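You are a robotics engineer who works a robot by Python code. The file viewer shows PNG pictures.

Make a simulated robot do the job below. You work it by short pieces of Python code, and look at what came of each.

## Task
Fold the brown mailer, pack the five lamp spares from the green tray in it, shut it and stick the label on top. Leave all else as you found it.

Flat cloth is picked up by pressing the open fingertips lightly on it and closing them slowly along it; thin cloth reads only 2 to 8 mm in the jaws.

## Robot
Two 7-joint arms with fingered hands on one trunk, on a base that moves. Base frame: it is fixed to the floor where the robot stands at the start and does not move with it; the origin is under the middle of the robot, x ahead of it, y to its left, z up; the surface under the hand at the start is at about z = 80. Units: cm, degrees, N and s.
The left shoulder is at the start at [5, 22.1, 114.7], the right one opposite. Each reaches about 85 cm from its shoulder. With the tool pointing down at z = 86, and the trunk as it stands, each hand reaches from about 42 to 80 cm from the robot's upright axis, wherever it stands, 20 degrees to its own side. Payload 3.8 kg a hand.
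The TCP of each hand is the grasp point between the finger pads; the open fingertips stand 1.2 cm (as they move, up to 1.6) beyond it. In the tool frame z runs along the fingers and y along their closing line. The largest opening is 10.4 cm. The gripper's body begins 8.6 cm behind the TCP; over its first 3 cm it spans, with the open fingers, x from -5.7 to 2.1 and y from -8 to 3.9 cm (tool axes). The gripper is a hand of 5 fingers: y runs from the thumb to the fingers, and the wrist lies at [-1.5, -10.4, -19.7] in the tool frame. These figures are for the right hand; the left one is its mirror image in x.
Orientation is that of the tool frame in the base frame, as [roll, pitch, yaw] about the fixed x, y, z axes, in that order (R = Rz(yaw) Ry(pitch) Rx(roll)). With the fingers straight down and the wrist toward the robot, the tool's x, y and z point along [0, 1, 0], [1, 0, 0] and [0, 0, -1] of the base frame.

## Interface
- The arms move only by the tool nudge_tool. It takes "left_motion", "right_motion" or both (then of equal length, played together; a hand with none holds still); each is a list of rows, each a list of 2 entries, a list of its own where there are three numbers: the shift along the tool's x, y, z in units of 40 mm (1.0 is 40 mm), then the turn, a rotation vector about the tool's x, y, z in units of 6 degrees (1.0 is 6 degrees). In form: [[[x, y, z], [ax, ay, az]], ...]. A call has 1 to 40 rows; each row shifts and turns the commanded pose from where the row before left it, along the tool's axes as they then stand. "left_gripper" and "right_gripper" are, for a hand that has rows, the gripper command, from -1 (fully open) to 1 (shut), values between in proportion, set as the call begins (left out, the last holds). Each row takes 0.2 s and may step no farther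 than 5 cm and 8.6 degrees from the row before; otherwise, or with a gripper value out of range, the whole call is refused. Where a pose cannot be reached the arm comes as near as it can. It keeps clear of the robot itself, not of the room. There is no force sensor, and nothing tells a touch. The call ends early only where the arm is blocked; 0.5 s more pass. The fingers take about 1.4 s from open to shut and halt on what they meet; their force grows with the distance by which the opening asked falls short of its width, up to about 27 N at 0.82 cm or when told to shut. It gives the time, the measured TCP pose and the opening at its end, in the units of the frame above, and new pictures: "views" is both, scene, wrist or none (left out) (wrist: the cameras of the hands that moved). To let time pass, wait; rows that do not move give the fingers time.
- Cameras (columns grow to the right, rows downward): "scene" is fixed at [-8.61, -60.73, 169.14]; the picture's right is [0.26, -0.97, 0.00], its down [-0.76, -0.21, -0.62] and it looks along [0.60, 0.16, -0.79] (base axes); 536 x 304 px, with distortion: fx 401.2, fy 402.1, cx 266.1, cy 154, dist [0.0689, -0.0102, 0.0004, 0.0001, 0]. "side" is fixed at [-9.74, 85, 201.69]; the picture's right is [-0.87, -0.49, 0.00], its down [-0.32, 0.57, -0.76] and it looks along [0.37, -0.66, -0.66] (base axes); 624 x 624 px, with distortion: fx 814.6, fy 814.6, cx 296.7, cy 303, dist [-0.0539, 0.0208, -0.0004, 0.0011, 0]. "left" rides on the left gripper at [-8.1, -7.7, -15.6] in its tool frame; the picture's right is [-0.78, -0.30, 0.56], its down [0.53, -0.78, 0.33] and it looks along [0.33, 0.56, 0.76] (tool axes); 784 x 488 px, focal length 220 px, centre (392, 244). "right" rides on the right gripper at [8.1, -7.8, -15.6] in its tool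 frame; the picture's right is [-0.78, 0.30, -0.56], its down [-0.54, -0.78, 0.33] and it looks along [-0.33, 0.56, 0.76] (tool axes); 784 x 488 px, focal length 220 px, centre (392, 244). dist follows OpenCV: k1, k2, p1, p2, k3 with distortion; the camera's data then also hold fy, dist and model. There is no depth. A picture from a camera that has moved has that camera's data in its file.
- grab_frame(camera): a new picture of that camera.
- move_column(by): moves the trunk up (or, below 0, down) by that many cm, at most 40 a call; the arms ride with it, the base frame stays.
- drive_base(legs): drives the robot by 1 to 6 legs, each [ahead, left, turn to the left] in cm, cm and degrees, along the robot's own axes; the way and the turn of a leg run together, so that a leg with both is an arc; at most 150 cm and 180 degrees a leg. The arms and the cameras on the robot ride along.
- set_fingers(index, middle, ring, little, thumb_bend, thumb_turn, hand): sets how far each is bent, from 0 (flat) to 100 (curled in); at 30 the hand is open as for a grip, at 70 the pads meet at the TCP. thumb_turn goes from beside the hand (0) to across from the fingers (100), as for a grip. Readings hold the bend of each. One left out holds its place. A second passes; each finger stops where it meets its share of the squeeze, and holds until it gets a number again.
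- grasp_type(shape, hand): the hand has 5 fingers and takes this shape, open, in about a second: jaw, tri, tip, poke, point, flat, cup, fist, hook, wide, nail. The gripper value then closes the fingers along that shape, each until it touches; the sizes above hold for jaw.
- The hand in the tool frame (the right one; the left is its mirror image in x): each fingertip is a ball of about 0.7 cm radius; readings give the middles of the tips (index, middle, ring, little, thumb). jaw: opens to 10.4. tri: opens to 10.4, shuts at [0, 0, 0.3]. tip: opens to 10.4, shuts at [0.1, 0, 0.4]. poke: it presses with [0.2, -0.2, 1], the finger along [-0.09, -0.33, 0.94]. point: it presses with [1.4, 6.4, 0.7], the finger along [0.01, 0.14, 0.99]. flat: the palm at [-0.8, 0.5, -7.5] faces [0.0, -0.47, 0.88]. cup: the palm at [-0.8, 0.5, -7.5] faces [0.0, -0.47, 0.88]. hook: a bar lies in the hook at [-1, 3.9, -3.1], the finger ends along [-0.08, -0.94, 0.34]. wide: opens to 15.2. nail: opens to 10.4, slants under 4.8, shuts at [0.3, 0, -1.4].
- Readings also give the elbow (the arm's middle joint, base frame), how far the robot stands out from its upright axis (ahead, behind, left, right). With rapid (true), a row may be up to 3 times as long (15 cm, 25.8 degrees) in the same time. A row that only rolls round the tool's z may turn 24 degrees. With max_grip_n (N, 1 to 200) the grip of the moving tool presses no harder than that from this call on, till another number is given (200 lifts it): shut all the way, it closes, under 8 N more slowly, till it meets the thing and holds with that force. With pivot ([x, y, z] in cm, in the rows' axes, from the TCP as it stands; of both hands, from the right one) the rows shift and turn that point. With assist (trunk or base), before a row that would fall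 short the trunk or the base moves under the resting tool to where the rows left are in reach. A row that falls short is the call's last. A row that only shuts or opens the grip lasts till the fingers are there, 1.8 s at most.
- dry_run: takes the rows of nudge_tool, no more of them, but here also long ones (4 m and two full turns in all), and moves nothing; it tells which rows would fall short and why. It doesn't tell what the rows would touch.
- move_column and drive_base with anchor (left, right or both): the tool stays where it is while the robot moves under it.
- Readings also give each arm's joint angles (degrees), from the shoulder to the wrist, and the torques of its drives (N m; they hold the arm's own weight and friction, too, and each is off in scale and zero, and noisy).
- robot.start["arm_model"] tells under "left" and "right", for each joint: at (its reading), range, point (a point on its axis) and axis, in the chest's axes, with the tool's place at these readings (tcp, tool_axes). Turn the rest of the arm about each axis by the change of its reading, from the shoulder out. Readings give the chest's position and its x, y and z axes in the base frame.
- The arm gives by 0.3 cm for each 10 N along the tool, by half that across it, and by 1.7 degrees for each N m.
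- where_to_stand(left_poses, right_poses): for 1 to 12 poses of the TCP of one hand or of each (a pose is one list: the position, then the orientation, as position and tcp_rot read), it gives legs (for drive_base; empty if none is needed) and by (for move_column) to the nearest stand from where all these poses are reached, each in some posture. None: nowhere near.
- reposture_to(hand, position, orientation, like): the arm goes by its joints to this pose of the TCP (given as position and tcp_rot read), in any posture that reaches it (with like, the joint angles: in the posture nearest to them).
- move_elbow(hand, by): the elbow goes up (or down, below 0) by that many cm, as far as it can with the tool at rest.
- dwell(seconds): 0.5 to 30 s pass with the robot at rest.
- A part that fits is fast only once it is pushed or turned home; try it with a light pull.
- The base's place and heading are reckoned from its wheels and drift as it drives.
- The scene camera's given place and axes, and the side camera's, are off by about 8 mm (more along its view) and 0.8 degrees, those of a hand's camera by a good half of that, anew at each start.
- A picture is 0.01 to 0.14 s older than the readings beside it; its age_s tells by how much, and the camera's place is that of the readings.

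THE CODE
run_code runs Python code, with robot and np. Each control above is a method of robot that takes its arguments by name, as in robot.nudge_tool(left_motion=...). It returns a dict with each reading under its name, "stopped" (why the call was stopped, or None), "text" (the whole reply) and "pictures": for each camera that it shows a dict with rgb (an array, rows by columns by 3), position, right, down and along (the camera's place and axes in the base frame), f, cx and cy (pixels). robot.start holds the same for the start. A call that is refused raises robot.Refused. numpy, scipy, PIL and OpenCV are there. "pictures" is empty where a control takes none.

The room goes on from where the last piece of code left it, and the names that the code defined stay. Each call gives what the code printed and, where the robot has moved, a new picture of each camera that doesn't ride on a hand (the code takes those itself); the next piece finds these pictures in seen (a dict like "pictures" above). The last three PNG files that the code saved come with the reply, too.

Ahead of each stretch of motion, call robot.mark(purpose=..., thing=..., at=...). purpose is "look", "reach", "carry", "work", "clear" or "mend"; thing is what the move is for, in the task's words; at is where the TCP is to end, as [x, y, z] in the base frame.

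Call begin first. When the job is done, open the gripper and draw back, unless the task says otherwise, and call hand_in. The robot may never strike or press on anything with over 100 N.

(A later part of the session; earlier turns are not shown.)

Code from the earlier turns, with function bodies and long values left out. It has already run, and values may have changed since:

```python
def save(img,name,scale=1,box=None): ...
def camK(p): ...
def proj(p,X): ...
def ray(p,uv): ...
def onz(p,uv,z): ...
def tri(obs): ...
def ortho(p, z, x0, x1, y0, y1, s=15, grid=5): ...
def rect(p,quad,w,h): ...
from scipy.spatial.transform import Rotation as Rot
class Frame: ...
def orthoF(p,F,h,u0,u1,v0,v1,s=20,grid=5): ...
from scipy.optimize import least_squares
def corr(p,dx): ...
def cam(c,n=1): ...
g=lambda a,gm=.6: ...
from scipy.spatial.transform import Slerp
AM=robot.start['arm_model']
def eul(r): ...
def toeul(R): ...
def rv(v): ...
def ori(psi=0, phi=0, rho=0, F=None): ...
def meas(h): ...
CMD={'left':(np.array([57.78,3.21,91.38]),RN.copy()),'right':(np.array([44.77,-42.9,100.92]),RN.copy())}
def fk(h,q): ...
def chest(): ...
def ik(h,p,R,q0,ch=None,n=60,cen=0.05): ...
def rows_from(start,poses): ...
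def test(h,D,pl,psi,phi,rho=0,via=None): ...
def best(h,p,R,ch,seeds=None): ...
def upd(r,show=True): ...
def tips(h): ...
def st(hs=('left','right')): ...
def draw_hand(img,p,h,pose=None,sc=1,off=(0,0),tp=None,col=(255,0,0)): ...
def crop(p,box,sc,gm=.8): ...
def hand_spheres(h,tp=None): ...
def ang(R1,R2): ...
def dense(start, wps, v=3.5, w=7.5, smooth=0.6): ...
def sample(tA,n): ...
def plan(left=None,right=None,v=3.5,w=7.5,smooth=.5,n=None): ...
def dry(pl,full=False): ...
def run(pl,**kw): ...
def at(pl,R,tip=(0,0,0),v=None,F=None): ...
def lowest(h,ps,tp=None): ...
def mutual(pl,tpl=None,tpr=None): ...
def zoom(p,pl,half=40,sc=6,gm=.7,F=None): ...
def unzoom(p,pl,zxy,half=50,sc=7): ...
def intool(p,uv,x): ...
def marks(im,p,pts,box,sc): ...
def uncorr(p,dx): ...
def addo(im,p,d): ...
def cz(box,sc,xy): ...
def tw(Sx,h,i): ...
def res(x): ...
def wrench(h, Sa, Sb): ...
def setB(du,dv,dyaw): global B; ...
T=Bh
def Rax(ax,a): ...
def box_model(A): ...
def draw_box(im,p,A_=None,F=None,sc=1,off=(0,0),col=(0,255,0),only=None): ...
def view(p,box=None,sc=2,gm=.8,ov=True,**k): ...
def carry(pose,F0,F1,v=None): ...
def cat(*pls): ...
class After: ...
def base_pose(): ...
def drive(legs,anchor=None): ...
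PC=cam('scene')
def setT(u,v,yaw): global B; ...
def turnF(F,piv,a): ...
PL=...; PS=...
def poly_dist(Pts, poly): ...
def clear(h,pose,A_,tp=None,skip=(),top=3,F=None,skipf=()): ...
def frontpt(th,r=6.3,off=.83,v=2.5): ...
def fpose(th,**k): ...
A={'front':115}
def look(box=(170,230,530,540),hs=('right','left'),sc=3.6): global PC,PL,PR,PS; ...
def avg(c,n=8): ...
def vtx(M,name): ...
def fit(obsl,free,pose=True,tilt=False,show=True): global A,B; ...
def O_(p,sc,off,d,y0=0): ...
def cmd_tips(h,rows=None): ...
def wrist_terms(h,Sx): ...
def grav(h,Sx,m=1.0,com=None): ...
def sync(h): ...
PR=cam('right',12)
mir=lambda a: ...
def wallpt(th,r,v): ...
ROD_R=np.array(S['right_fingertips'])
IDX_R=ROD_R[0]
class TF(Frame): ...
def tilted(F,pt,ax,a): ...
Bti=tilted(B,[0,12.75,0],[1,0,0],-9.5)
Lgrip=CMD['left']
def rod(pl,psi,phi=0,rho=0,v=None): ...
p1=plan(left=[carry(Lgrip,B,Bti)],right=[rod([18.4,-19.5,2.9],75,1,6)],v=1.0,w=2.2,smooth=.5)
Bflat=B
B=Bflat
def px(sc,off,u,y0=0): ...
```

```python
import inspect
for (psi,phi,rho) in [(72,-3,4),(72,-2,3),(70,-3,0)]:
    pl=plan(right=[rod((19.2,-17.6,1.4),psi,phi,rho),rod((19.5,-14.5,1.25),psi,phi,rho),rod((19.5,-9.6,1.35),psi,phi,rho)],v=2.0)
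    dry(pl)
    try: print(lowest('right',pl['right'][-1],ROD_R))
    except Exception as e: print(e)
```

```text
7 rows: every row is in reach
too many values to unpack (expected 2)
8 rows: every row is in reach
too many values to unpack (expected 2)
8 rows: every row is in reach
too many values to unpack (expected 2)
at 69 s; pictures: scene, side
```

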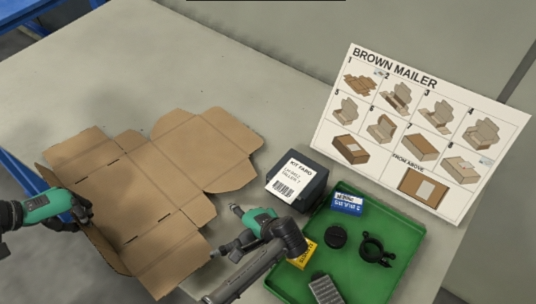

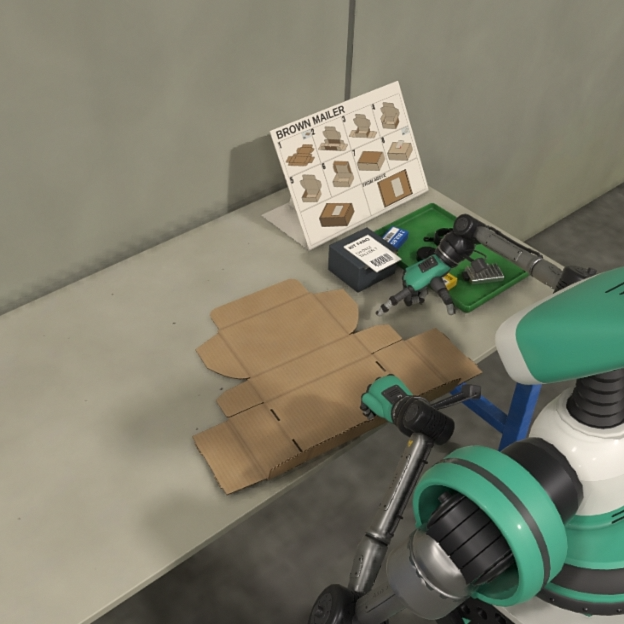

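```python
Bs=Frame(*B.w([0,1.3,0])[:2],B.yaw)
Bact=tilted(Bs,(0,12.75,0),(-1,0,0),5.6)
M=box_model(A)
print(B.l(Bact.w(M['dR'])).round(1))
for (psi,phi,rho) in [(72,-3,4),(74,-2,5)]:
    pl=plan(right=[rod((19.4,-17.6,1.4),psi,phi,rho),rod((19.6,-14.5,1.25),psi,phi,rho),rod((19.6,-9.6,1.35),psi,phi,rho)],v=2.0)
    dry(pl)
    print(lowest('right',pl['right'],ROD_R))
    for p in pl['right']: print(clear('right',p,A,ROD_R,F=Bact,top=4))
```

```text
[[ 16.2 -10.4   2.6]
 [ 16.5 -11.8   2.7]
 [ 17.3 -13.1   2.9]
 [ 18.5 -14.    3. ]
 [ 23.1 -16.9   3.2]
 [ 29.4 -16.9   3.2]
 [ 31.7 -10.4   2.6]]
7 rows: every row is in reach
[(1.7, 'middle'), (0.9, 'index'), (0.6, 'index'), (0.6, 'index'), (0.6, 'index'), (0.6, 'index'), (0.6, 'index')]
[(3.4, 'eBR', 'index'), (3.6, 'dR', 'index'), (4.2, 'iR', 'thumb'), (7.7, 'back', 'index')]
[(2.3, 'dR', 'index'), (3.2, 'iR', 'thumb'), (3.5, 'eBR', 'index'), (6.5, 'eBR', 'palm')]
[(1.1, 'dR', 'index'), (3.1, 'eBR', 'index'), (3.2, 'iR', 'thumb'), (4.7, 'lid', 'index')]
[(-0.1, 'dR', 'index'), (2.7, 'eBR', 'index'), (2.8, 'lid', 'index'), (3.3, 'iR', 'thumb')]
[(-0.8, 'dR', 'index'), (1.1, 'lid', 'index'), (2.5, 'eBR', 'index'), (2.7, 'dR', 'middle')]
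[(-0.8, 'dR', 'index'), (-0.1, 'lid', 'index'), (1.4, 'dR', 'middle'), (1.6, 'dR', 'ring')]
[(-0.8, 'dR', 'index'), (-0.3, 'lid', 'index'), (1.1, 'dR', 'middle'), (1.3, 'dR', 'ring')]
8 rows: every row is in reach
[(1.7, 'middle'), (1.2, 'middle'), (0.6, 'index'), (0.6, 'index'), (0.6, 'index'), (0.6, 'index'), (0.6, 'index'), (0.6, 'index')]
[(3.4, 'eBR', 'index'), (3.7, 'dR', 'index'), (4.3, 'iR', 'thumb'), (7.8, 'back', 'index')]
[(2.7, 'dR', 'index'), (3.4, 'iR', 'thumb'), (3.6, 'eBR', 'index'), (7.0, 'back', 'index')]
[(1.6, 'dR', 'index'), (3.1, 'iR', 'thumb'), (3.4, 'eBR', 'index'), (5.5, 'lid', 'index')]
[(0.6, 'dR', 'index'), (3.0, 'eBR', 'index'), (3.1, 'iR', 'thumb'), (3.8, 'lid', 'index')]
[(-0.4, 'dR', 'index'), (2.1, 'lid', 'index'), (2.7, 'eBR', 'index'), (3.3, 'iR', 'thumb')]
[(-0.8, 'dR', 'index'), (0.8, 'lid', 'index'), (2.2, 'dR', 'middle'), (2.2, 'dR', 'ring')]
[(-0.7, 'dR', 'index'), (-0.1, 'lid', 'index'), (1.1, 'dR', 'middle'), (1.2, 'dR', 'ring')]
[(-0.8, 'dR', 'index'), (-0.2, 'lid', 'index'), (0.9, 'dR', 'middle'), (1.1, 'dR', 'ring')]
at 69 s; pictures: scene, side
```

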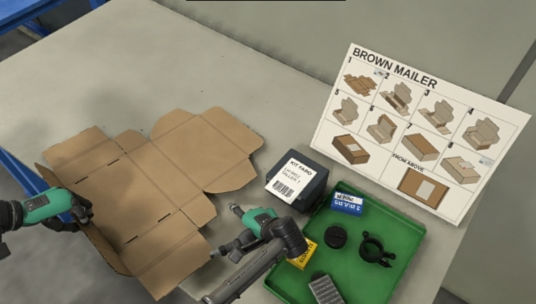

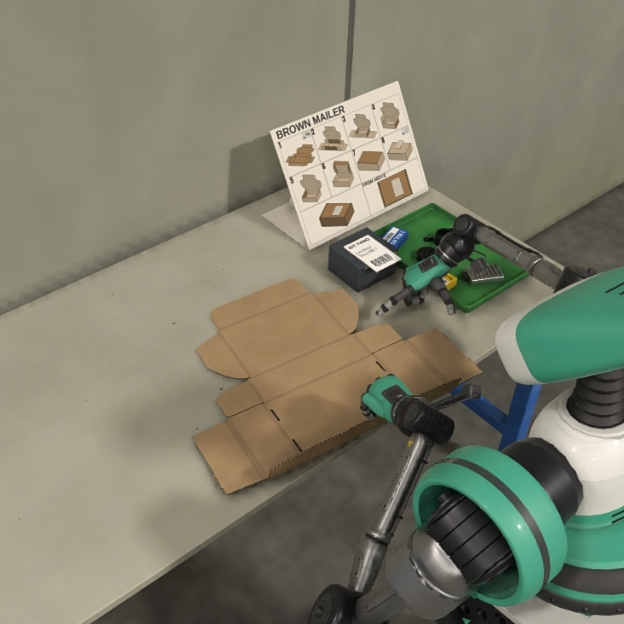

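```python
pl=plan(right=[rod((19.4,-17.6,1.4),73,-2,4),rod((19.6,-14.5,1.2),73,-2,4),rod((19.6,-9.6,1.3),73,-2,4)],v=2.0)
robot.mark(purpose='reach',thing="mailer's back wall and lid",at=pl['right'][-1][0].tolist())
run(pl);st();look()
```

```text
TEXT: right joints allow a turn about the tool's z of: [140.0, 0.0]
left tcp [-9.93 -3.94  7.62] err [ 0.11  0.02 -0.07] rot err [-0.2   0.1   0.27] gap 0.04 bend [70.0, 72.0, 72.0, 72.0, 67.0, 100.0]
   tips [[-9.51, -4.22, 7.37], [-9.67, -2.9, 7.26], [-9.97, -1.21, 7.29], [-10.17, 0.46, 8.23], [-10.84, -3.99, 7.09]]
   q [25.8, 25.5, -52.6, 133.2, -5.4, -80.1, 54.9] elbow [11.09, 31.04, 89.3]
right tcp [ 17.86 -19.03  -1.2 ] err [ 0.16  0.13 -0.24] rot err [-0.13  0.25  0.04] gap 14.99 bend [0.0, 95.0, 95.0, 96.0, 36.0, 2.0]
   tips [[19.65, -9.49, 0.9], [18.85, -20.35, 3.64], [20.22, -21.08, 4.18], [21.78, -21.68, 4.47], [7.44, -18.29, 7.53]]
   q [74.8, 24.1, -60.0, 30.6, 96.1, -68.0, -65.5] elbow [2.41, -34.84, 105.02]
at 71 s; pictures: scene, side, hc.png, side.png
```

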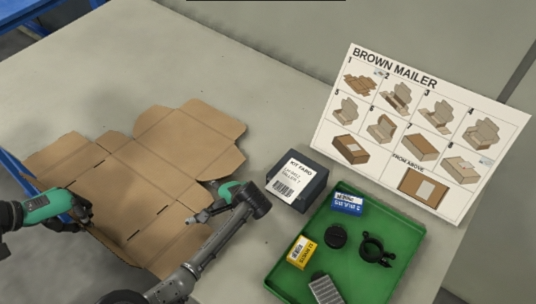

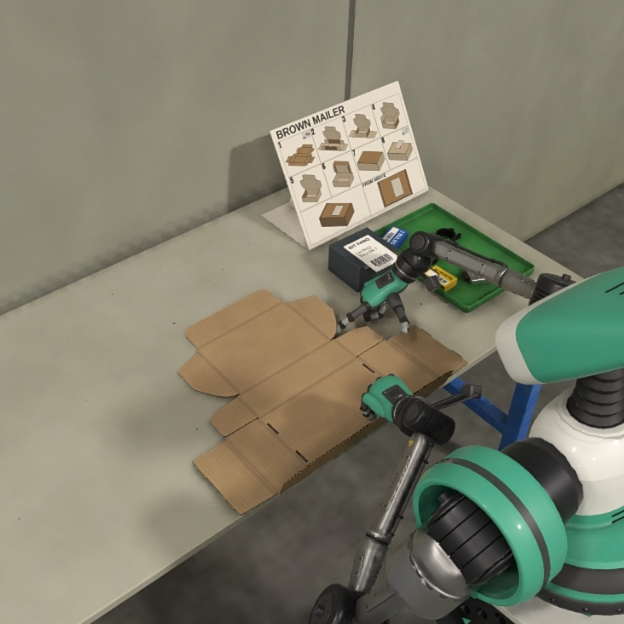

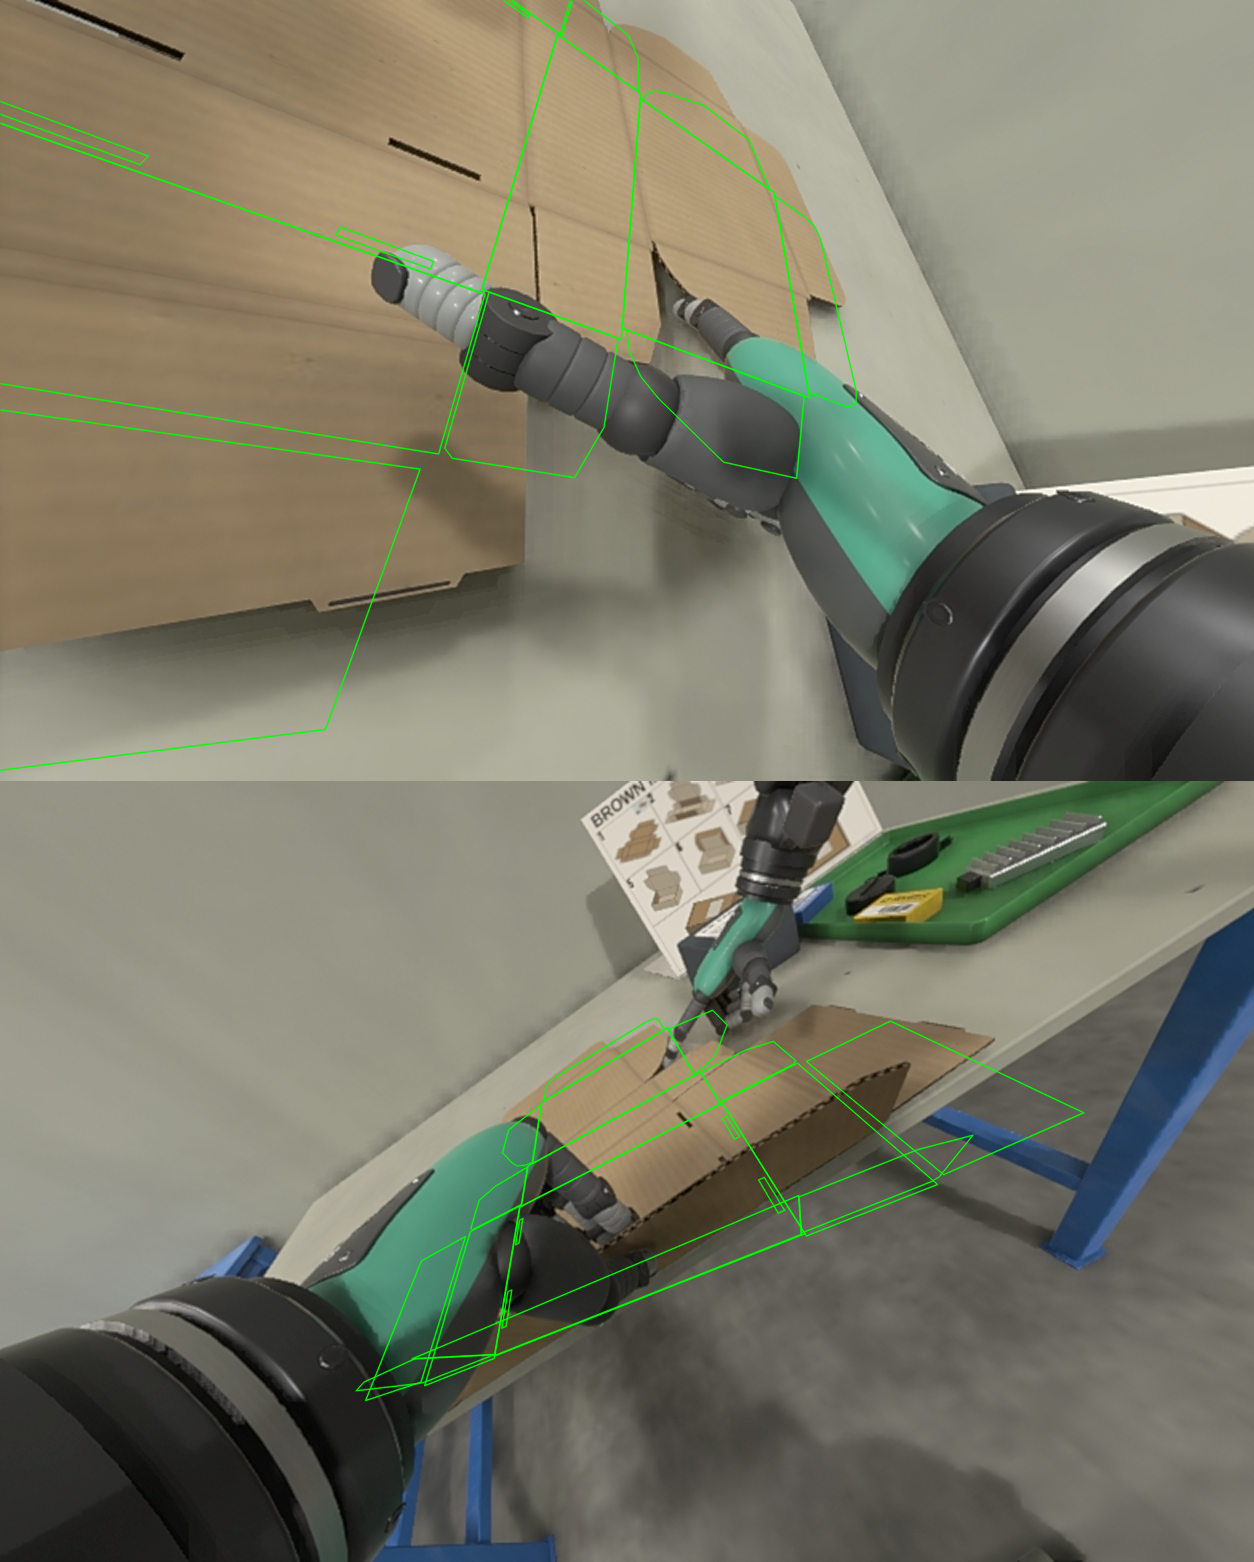

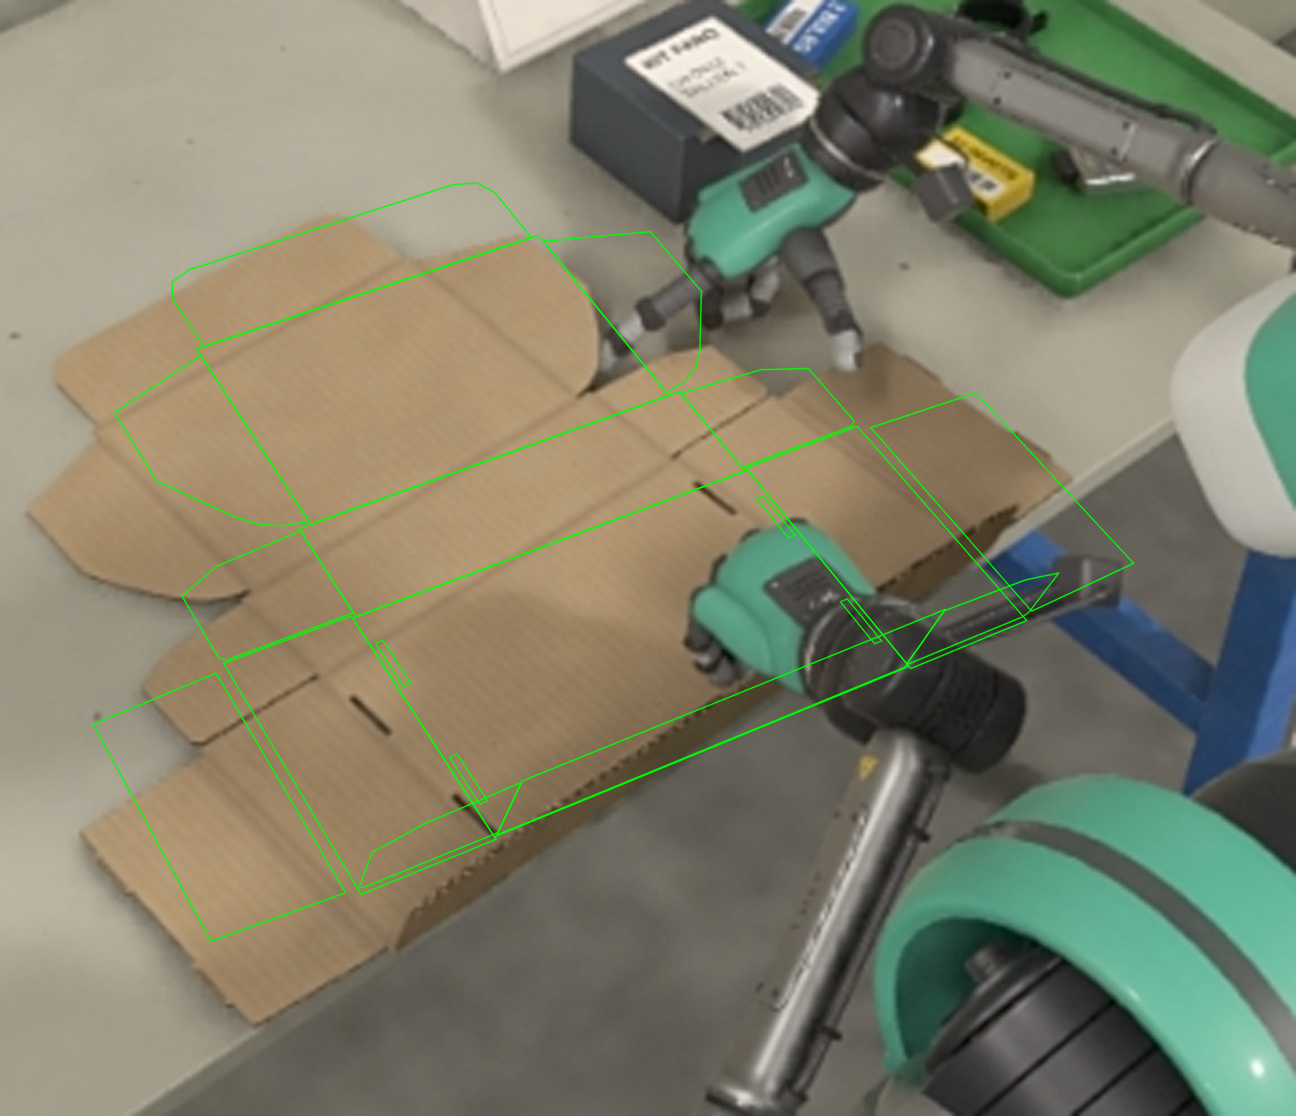

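```python
def fit6(obsl,free,F0,show=True,prior=.003):
    def mk(x):
        F=TF(F0.o+F0.R@x[:3],F0.R@rv(x[3:6]));A2=dict(A);A2.update(zip(free,x[6:]));return F,A2
    x0=np.r_[np.zeros(6),[A.get(k,0.) for k in free]]
    def rs(x):
        F,A2=mk(x);M=box_model(A2)
        return np.r_[np.concatenate([proj(p,F.w(vtx(M,n)))-np.array(u) for p,n,u in obsl]),x[:6]*.003,(x[6:]-x0[6:])*prior]
    s=least_squares(rs,x0,loss='soft_l1');F,A2=mk(s.x);A2={k:round(float(v),1) for k,v in A2.items()}
    if show: print('o in T',T.l(F.o),'rpy in T',Rot.from_matrix(T.R.T@F.R).as_euler('xyz',degrees=True).round(1),A2,'resid',np.hypot(*s.fun[:2*len(obsl)].reshape(-1,2).T).round(1))
    return F,A2
save(np.hstack([crop(PR,(370,120,530,260),5),crop(PL,(370,120,530,260),5)]),'z1.png')
save(np.hstack([crop(PS,(300,290,400,370),8),crop(PC,(170,150,270,230),8)]),'z2.png')
```

```text
at 71 s; pictures: z1.png, z2.png
```

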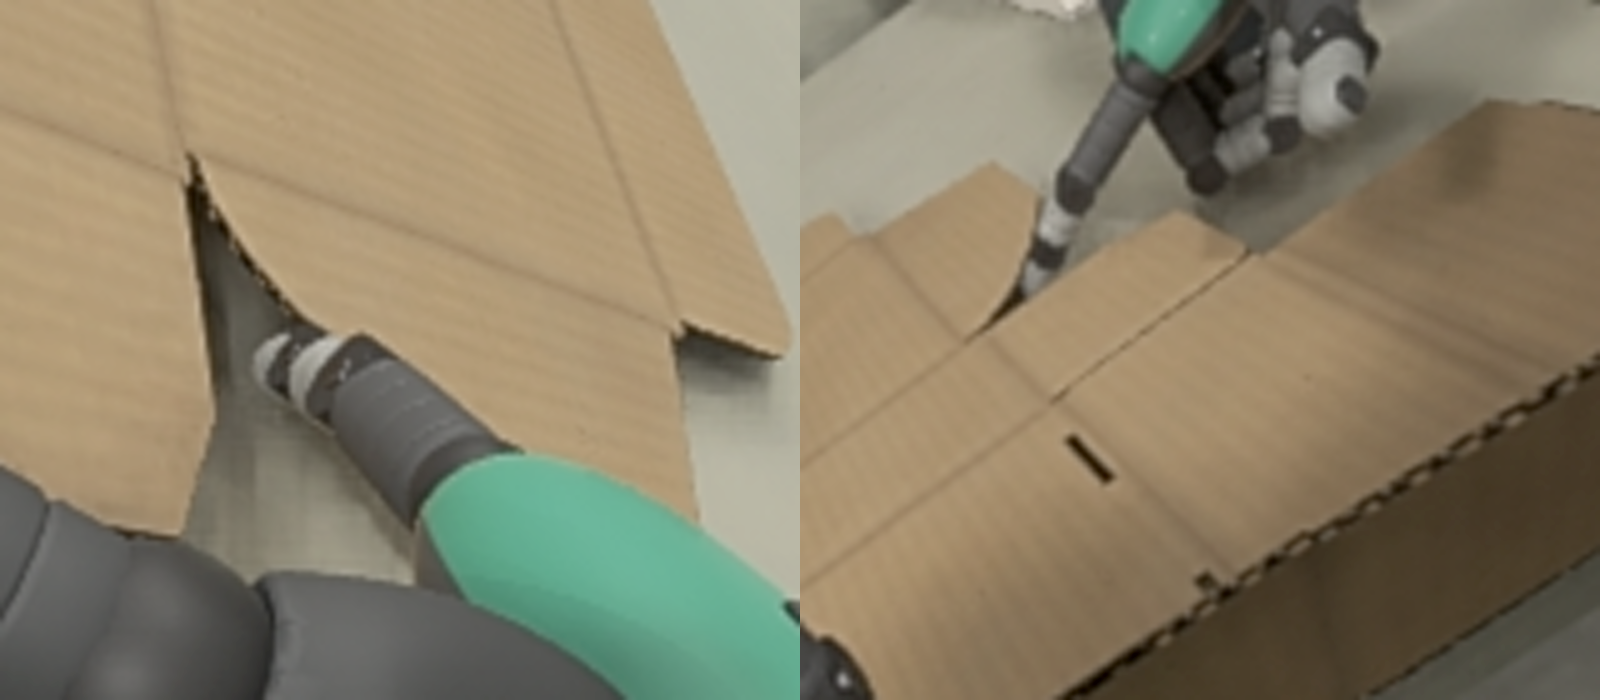

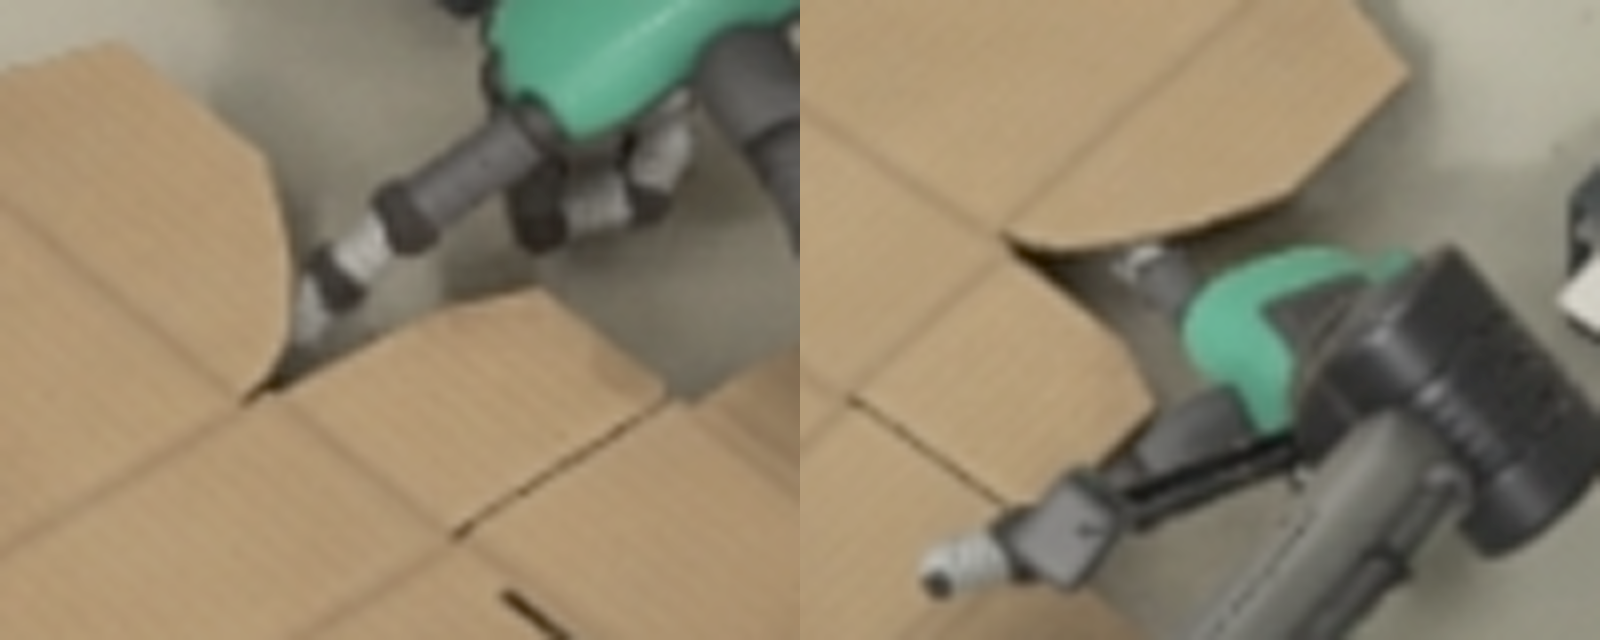

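```python
ob=O_(PS,3.6,(170,230),[(('slot1L',0),(389,733)),(('slot1L',1),(353,698)),(('slot-1L',0),(455,797)),(('slot-1L',1),(496,836)),(('slot1R',1),(696,484)),(('slot1R',0),(734,512)),(('dL',5),(27,511)),(('iL',2),(80,833)),(('iL',3),(256,1024)),(('iR',2),(879,343)),(('iR',3),(1073,478)),(('eBR',3),(713,347))])
ob+=O_(PS,8,(300,290),[(('dR',5),(120,40)),(('dR',4),(264,155))])
ob+=O_(PR,1.6,(0,0),[(('slot1R',0),(389,141)),(('slot1R',1),(480,178)),(('slot-1R',0),(183,56)),(('iR',2),(524,563))])
ob+=O_(PR,5,(370,120),[(('dR',0),(193,155)),(('dR',6),(672,330)),(('eBR',3),(182,535))])
ob+=O_(PL,5,(370,120),[(('slot1R',1),(270,436)),(('slot1R',0),(308,479)),(('dR',5),(193,162)),(('eBR',3),(376,210)),(('iR',2),(686,100))])
Bact,A2=fit6(ob,['back','lid','sL','sR','dR','dL'],Bs)
M=box_model(A2)
print('dR in B',B.l(Bact.w(M['dR'])).round(1));print('eBR',B.l(Bact.w(M['eBR'])).round(1));print('base',B.l(Bact.w(M['base'])).round(1))
print('R tips in Bact',Bact.l(tips('right')).round(2));print('L tips in Bact',Bact.l(tips('left')).round(2))
save(np.vstack([view(PR,sc=1.6,A_=A2,F=Bact),view(PL,sc=1.6,A_=A2,F=Bact)]),'hc.png');save(view(PS,(170,230,530,540),sc=3.6,A_=A2,F=Bact),'side.png')
```

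```text
o in T [-12.78   1.54   2.01] rpy in T [-3.2  3.8 -1.7] {'front': 71.1, 'back': 0.9, 'lid': 1.9, 'sL': 2.0, 'sR': -0.7, 'dR': -0.6, 'dL': 1.5} resid [0.9 0.2 0.3 0.2 1.  0.9 0.3 0.3 0.6 1.2 1.2 0.8 0.3 0.3 0.4 0.7 0.5 0.6 0.7 0.5 0.6 1.5 1.  1.1 0.8 0.2]
dR in B [[ 16.9  -6.1   1.9]
 [ 17.4  -7.4   2. ]
 [ 18.5  -8.5   2. ]
 [ 19.8  -9.3   2. ]
 [ 24.9 -11.2   2.1]
 [ 31.1 -10.    2. ]
 [ 32.1  -3.2   1.6]]
eBR [[  9.7  -8.2   2.3]
 [ 11.2 -15.7   2.7]
 [ 11.6 -16.    2.7]
 [ 16.5 -15.    2.5]
 [ 17.2 -12.2   2.3]
 [ 16.5  -6.9   2. ]]
base [[ -7.1 -11.6   3.5]
 [  9.4  -8.5   2.4]
 [  4.6  16.5   0.9]
 [-11.9  13.4   2.1]]
R tips in Bact [[ 18.35 -15.59  -0.75]
 [ 15.37 -26.24   1.21]
 [ 16.54 -27.25   1.77]
 [ 17.94 -28.15   2.11]
 [  4.31 -22.26   4.59]]
L tips in Bact [[ -9.68  -5.25   4.44]
 [ -9.58  -3.92   4.41]
 [ -9.56  -2.2    4.53]
 [ -9.51  -0.58   5.57]
 [-10.92  -4.76   4.1 ]]
at 71 s; pictures: hc.png, side.png
```

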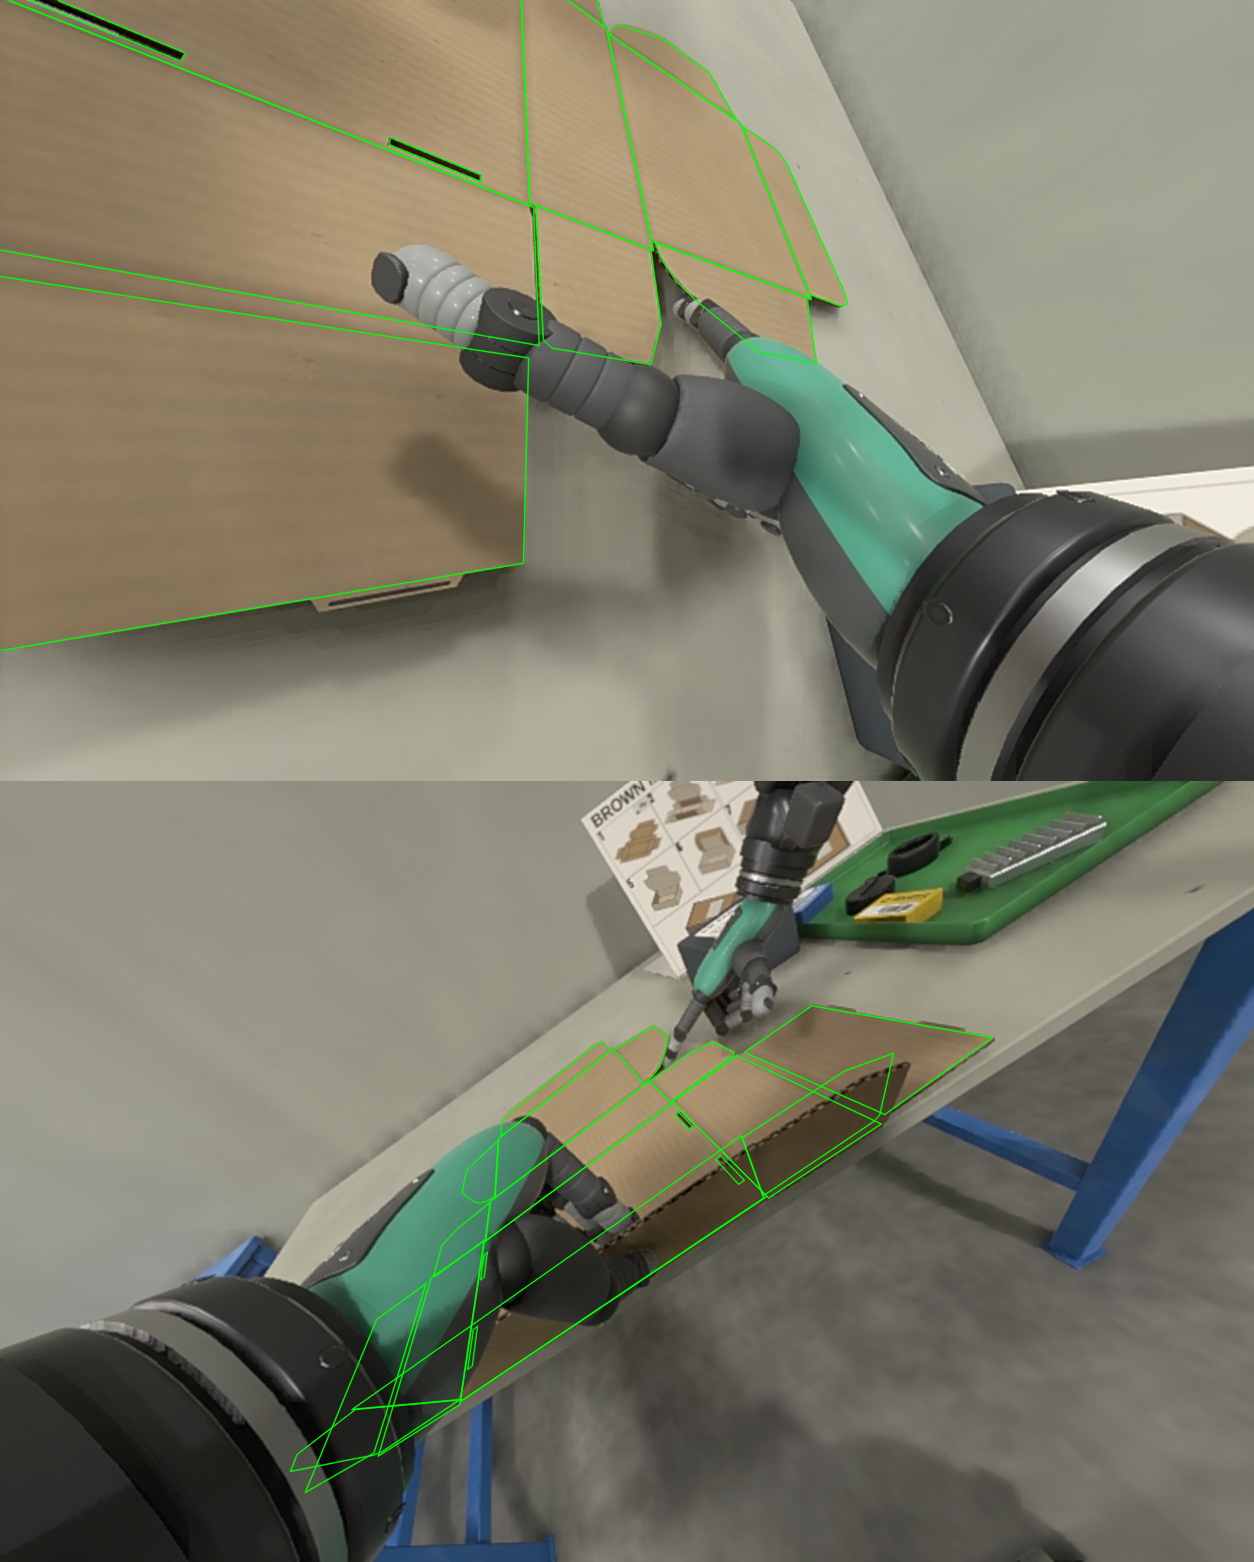

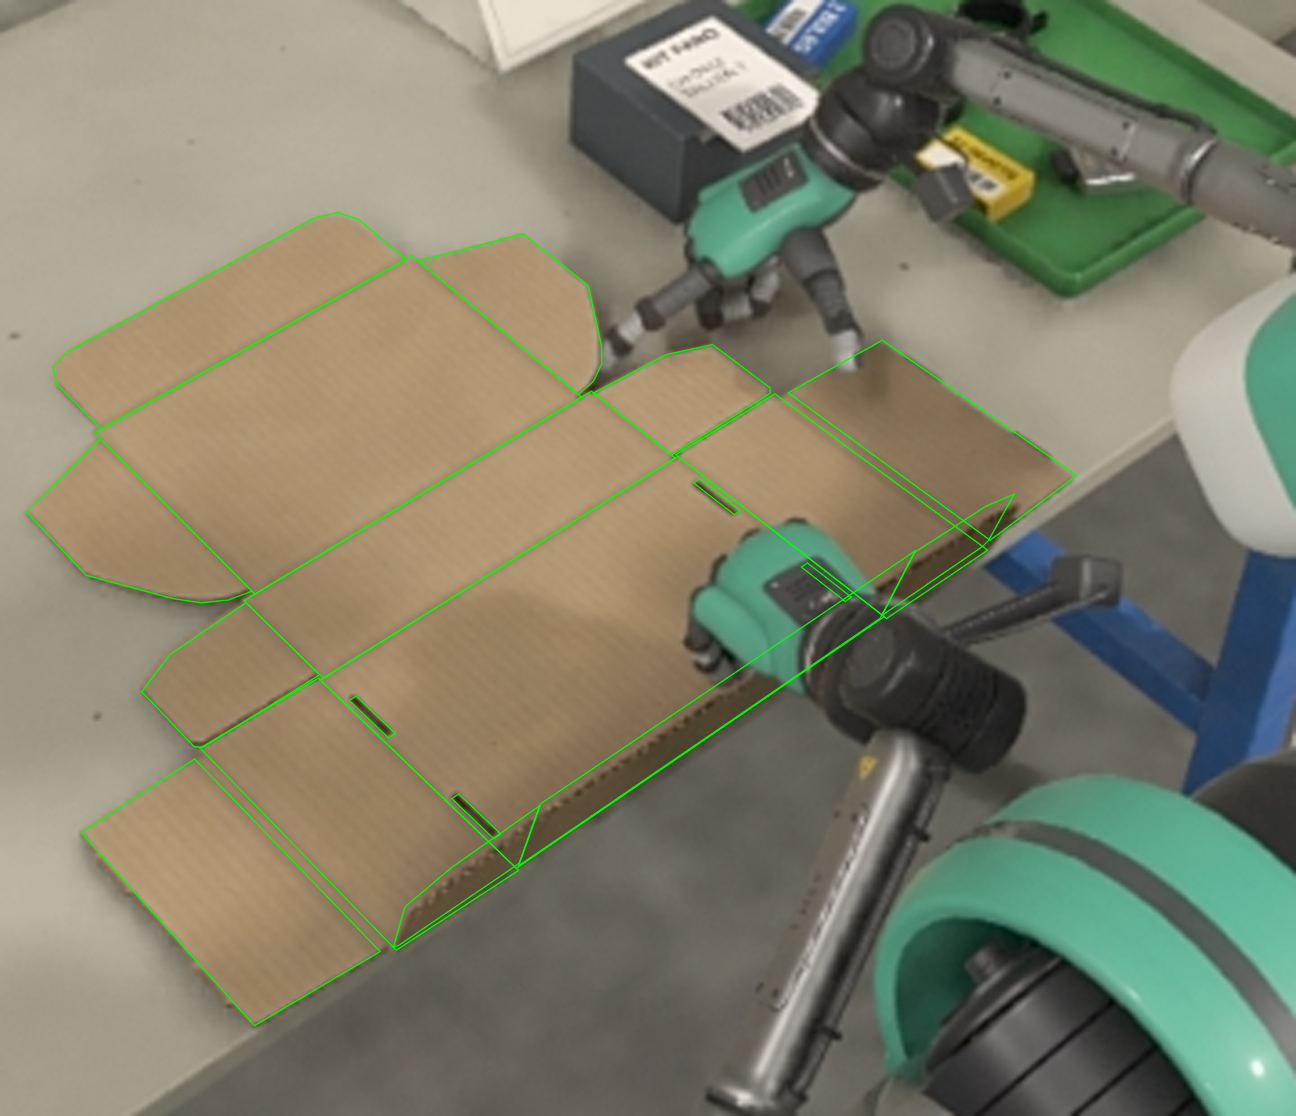

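```python
def TFT(u,v,h,r,p,y): return TF(T.w([u,v,h]),T.R@Rot.from_euler('xyz',[r,p,y],degrees=True).as_matrix())
A['front']=68
Btar=TFT(-14.2,1.9,5.7,-6.5,7,-1.7)
M=box_model(A)
print({k:T.l(Btar.w(M[k])).round(1)[:,2].tolist() for k in('dL','tuck','iL','dR','iR')})
Lup=carry(CMD['left'],Bact,Btar)
print('L move',T.R.T@(Lup[0]-CMD['left'][0]))
setT(-14.3,1.9,-1.7)
print('R tip now',B.l(tips('right'))[0])
pl=plan(left=[Lup],v=1.6)
dry(pl)
for psi,phi,rho in[(66,-2,8),(70,-2,10),(74,-2,10)]:
    pr=plan(right=[rod((19.2,-11.0,1.1),psi,phi,rho)],v=1.5);dry(pr)
    print(clear('right',pr['right'][-1],A,ROD_R,F=Btar,top=5),lowest('right',pr['right'][-1:],ROD_R))
print(clear('right',CMD['right'],A,ROD_R,F=Btar,top=5))
print(AM['left'].keys() if isinstance(AM['left'],dict) else AM['left'])
print([j['range'] for j in AM['left']['joints']] if 'joints' in AM['left'] else '')
print([j['range'] for j in AM['right']['joints']] if 'joints' in AM['right'] else '')
```

```text
{'dL': [2.6, 2.4, 2.2, 1.9, 1.0, 0.2, 0.7], 'tuck': [3.2, 0.7, 0.1, -0.0, 0.1, 2.2, 2.4, 2.6], 'iL': [4.5, 2.5, 1.8, 3.7], 'dR': [5.2, 5.4, 5.4, 5.4, 5.1, 4.4, 3.4], 'iR': [9.3, 7.3, 8.1, 10.0]}
L move [-1.05  0.65  4.48]
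R tip now [ 19.85 -15.93   0.9 ]
5 rows: every row is in reach
6 rows: right hand would fall short: row 5 (row 5: the arm is stretched; short by 0.4 cm and 1.0 degrees; the last pose is in reach with the trunk moved by -10.0 cm; with assist the robot looks for a place from which the rows are in reach)
[(-0.1, 'eBR', 'thumb'), (0.0, 'sR', 'thumb'), (0.3, 'dR', 'index'), (0.4, 'eBR', 'palm'), (0.5, 'eBR', 'index')] [(0.4, 'index')]
6 rows: right hand would fall short: row 3, 4, 5 (row 3: the arm is stretched; short by 0.7 cm and 1.0 degrees; the last pose is in reach with the trunk moved by -15.0 cm; with assist the robot looks for a place from which the rows are in reach)
[(0.2, 'dR', 'index'), (0.2, 'eBR', 'thumb'), (0.3, 'sR', 'thumb'), (0.6, 'iR', 'thumb'), (1.0, 'eBR', 'palm')] [(0.3, 'middle')]
6 rows: right hand would fall short: row 3, 4, 5 (row 3: the arm is stretched; short by 1.3 cm and 4.0 degrees; the last pose is in reach with the trunk moved by -15.0 cm; with assist the robot looks for a place from which the rows are in reach)
[(0.2, 'dR', 'index'), (0.4, 'iR', 'thumb'), (0.4, 'sR', 'thumb'), (0.4, 'eBR', 'thumb'), (0.7, 'dR', 'ring')] [(0.3, 'middle')]
[(-0.8, 'iR', 'thumb'), (1.4, 'sR', 'thumb'), (2.3, 'eBR', 'palm'), (2.3, 'eBR', 'index'), (2.3, 'dR', 'index')]
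dict_keys(['at', 'range', 'point', 'axis', 'slides', 'tcp', 'tool_axes'])
at 71 s; pictures: scene, side
```

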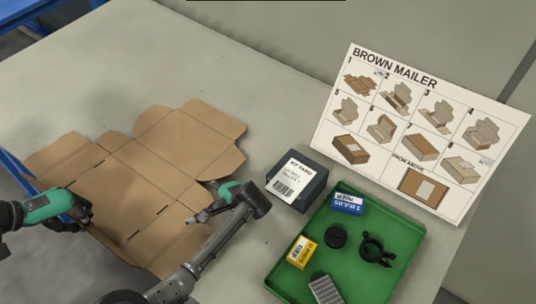

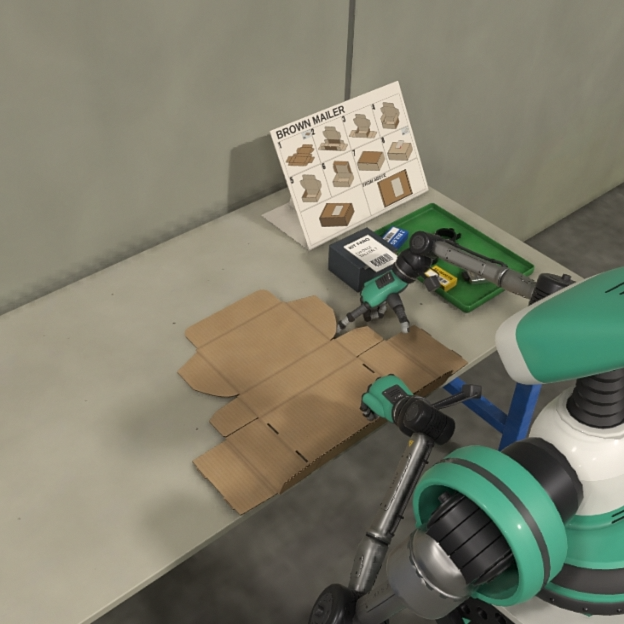

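```python
print(AM['left']['range']);print(AM['right']['range'])
Btar=TFT(-14.6,1.7,5.5,-6.5,6.8,-1.7);setT(-14.7,1.7,-1.7)
for psi,phi,rho in[(62,-2,8),(62,-4,8),(60,-3,10),(64,-3,7),(62,-3,9)]:
    pr=plan(right=[rod((19.2,-11.3,1.1),psi,phi,rho)],v=1.5);ok=dry(pr)
    print((psi,phi,rho),clear('right',pr['right'][-1],A,ROD_R,F=Btar,top=5),lowest('right',pr['right'][-1:],ROD_R))
print(B.l(tips('right')))
```

```text
[[-66.0, 170.0], [-23.0, 147.0], [-147.0, 147.0], [2.0, 144.0], [-164.0, 164.0], [-115.0, 115.0], [-172.0, 172.0]]
[[-66.0, 170.0], [-23.0, 147.0], [-147.0, 147.0], [2.0, 144.0], [-164.0, 164.0], [-115.0, 115.0], [-172.0, 172.0]]
6 rows: every row is in reach
(62, -2, 8) [(-0.0, 'eBR', 'thumb'), (-0.0, 'eBR', 'index'), (0.0, 'eBR', 'palm'), (0.1, 'sR', 'thumb'), (0.4, 'dR', 'index')] [(0.4, 'index')]
6 rows: every row is in reach
(62, -4, 8) [(-0.0, 'eBR', 'index'), (0.2, 'eBR', 'palm'), (0.2, 'dR', 'index'), (0.4, 'eBR', 'thumb'), (0.6, 'sR', 'thumb')] [(0.4, 'index')]
6 rows: every row is in reach
(60, -3, 10) [(-0.1, 'eBR', 'index'), (-0.0, 'eBR', 'palm'), (0.2, 'eBR', 'thumb'), (0.3, 'dR', 'index'), (0.5, 'sR', 'thumb')] [(0.4, 'index')]
5 rows: every row is in reach
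(64, -3, 7) [(0.1, 'eBR', 'index'), (0.2, 'eBR', 'thumb'), (0.2, 'dR', 'index'), (0.3, 'eBR', 'palm'), (0.3, 'sR', 'thumb')] [(0.4, 'index')]
6 rows: every row is in reach
(62, -3, 9) [(0.0, 'eBR', 'index'), (0.2, 'eBR', 'palm'), (0.2, 'eBR', 'thumb'), (0.3, 'dR', 'index'), (0.5, 'sR', 'thumb')] [(0.4, 'index')]
[[ 20.25 -15.72   0.9 ]
 [ 17.44 -26.24   3.64]
 [ 18.65 -27.22   4.18]
 [ 20.07 -28.1    4.47]
 [  6.61 -22.08   7.53]]
at 71 s; pictures: scene, side
```

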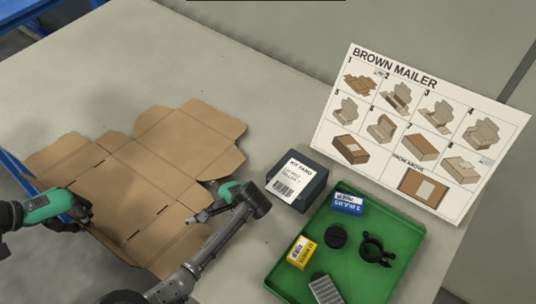

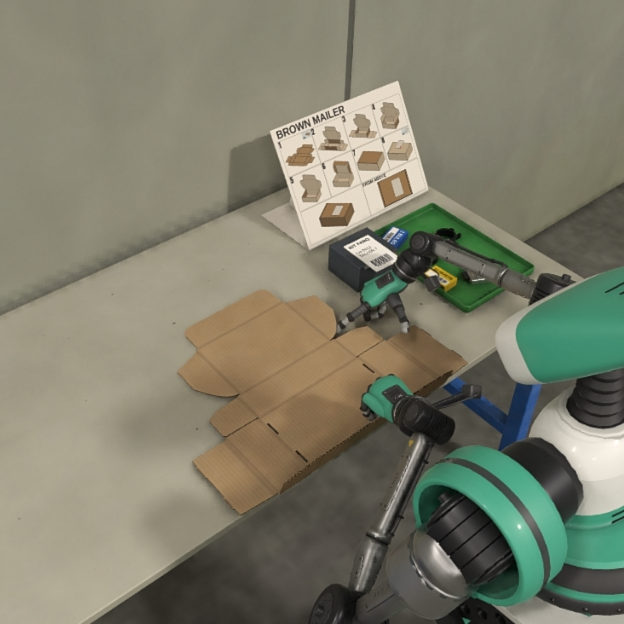

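```python
Lup=carry(CMD['left'],Bact,Btar)
Lmid=(CMD['left'][0]+np.array([0,0,2.2])+.25*np.r_[(Lup[0]-CMD['left'][0])[:2],0],Slerp([0,1],Rot.from_matrix([CMD['left'][1],Lup[1]]))(.5).as_matrix())
pl=plan(left=[Lmid,Lup],right=[rod((20.2,-15.9,1.2),63,-3,8)],v=.9)
if dry(pl):
    robot.mark(purpose='mend',thing="mailer: raise the lid's edge over the right finger",at=Lup[0].tolist())
    run(pl,max_grip_n=24);st()
    B_=B;B=Btar;look();B=B_
```

```text
8 rows: every row is in reach
TEXT: left joints allow a turn about the tool's z of: [260.0, -50.0] | right joints allow a turn about the tool's z of: [0.0, 0.0]
left tcp [-9.2  -4.27 11.9 ] err [ 0.18  0.07 -0.04] rot err [ 0.01  0.03 -0.  ] gap 0.04 bend [70.0, 72.0, 72.0, 72.0, 68.0, 100.0]
   tips [[-8.92, -4.97, 11.8], [-8.78, -3.33, 11.53], [-8.76, -1.6, 11.4], [-8.6, 0.13, 12.24], [-10.12, -4.31, 11.55]]
   q [27.4, 23.9, -47.9, 139.0, 1.9, -87.7, 53.8] elbow [11.78, 29.78, 89.28]
right tcp [ 16.4  -24.72  -1.03] err [-0.09  0.22 -0.08] rot err [-0.47 -0.53 -0.32] gap 14.9 bend [0.0, 95.0, 95.0, 96.0, 35.0, 2.0]
   tips [[20.11, -15.67, 1.14], [17.4, -26.24, 3.74], [18.64, -27.22, 4.21], [20.08, -28.1, 4.41], [6.8, -22.16, 8.27]]
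   q [80.5, 14.7, -61.9, 10.2, 99.5, -72.4, -74.0] elbow [5.92, -31.38, 107.15]
at 73 s; pictures: scene, side, hc.png, side.png
```

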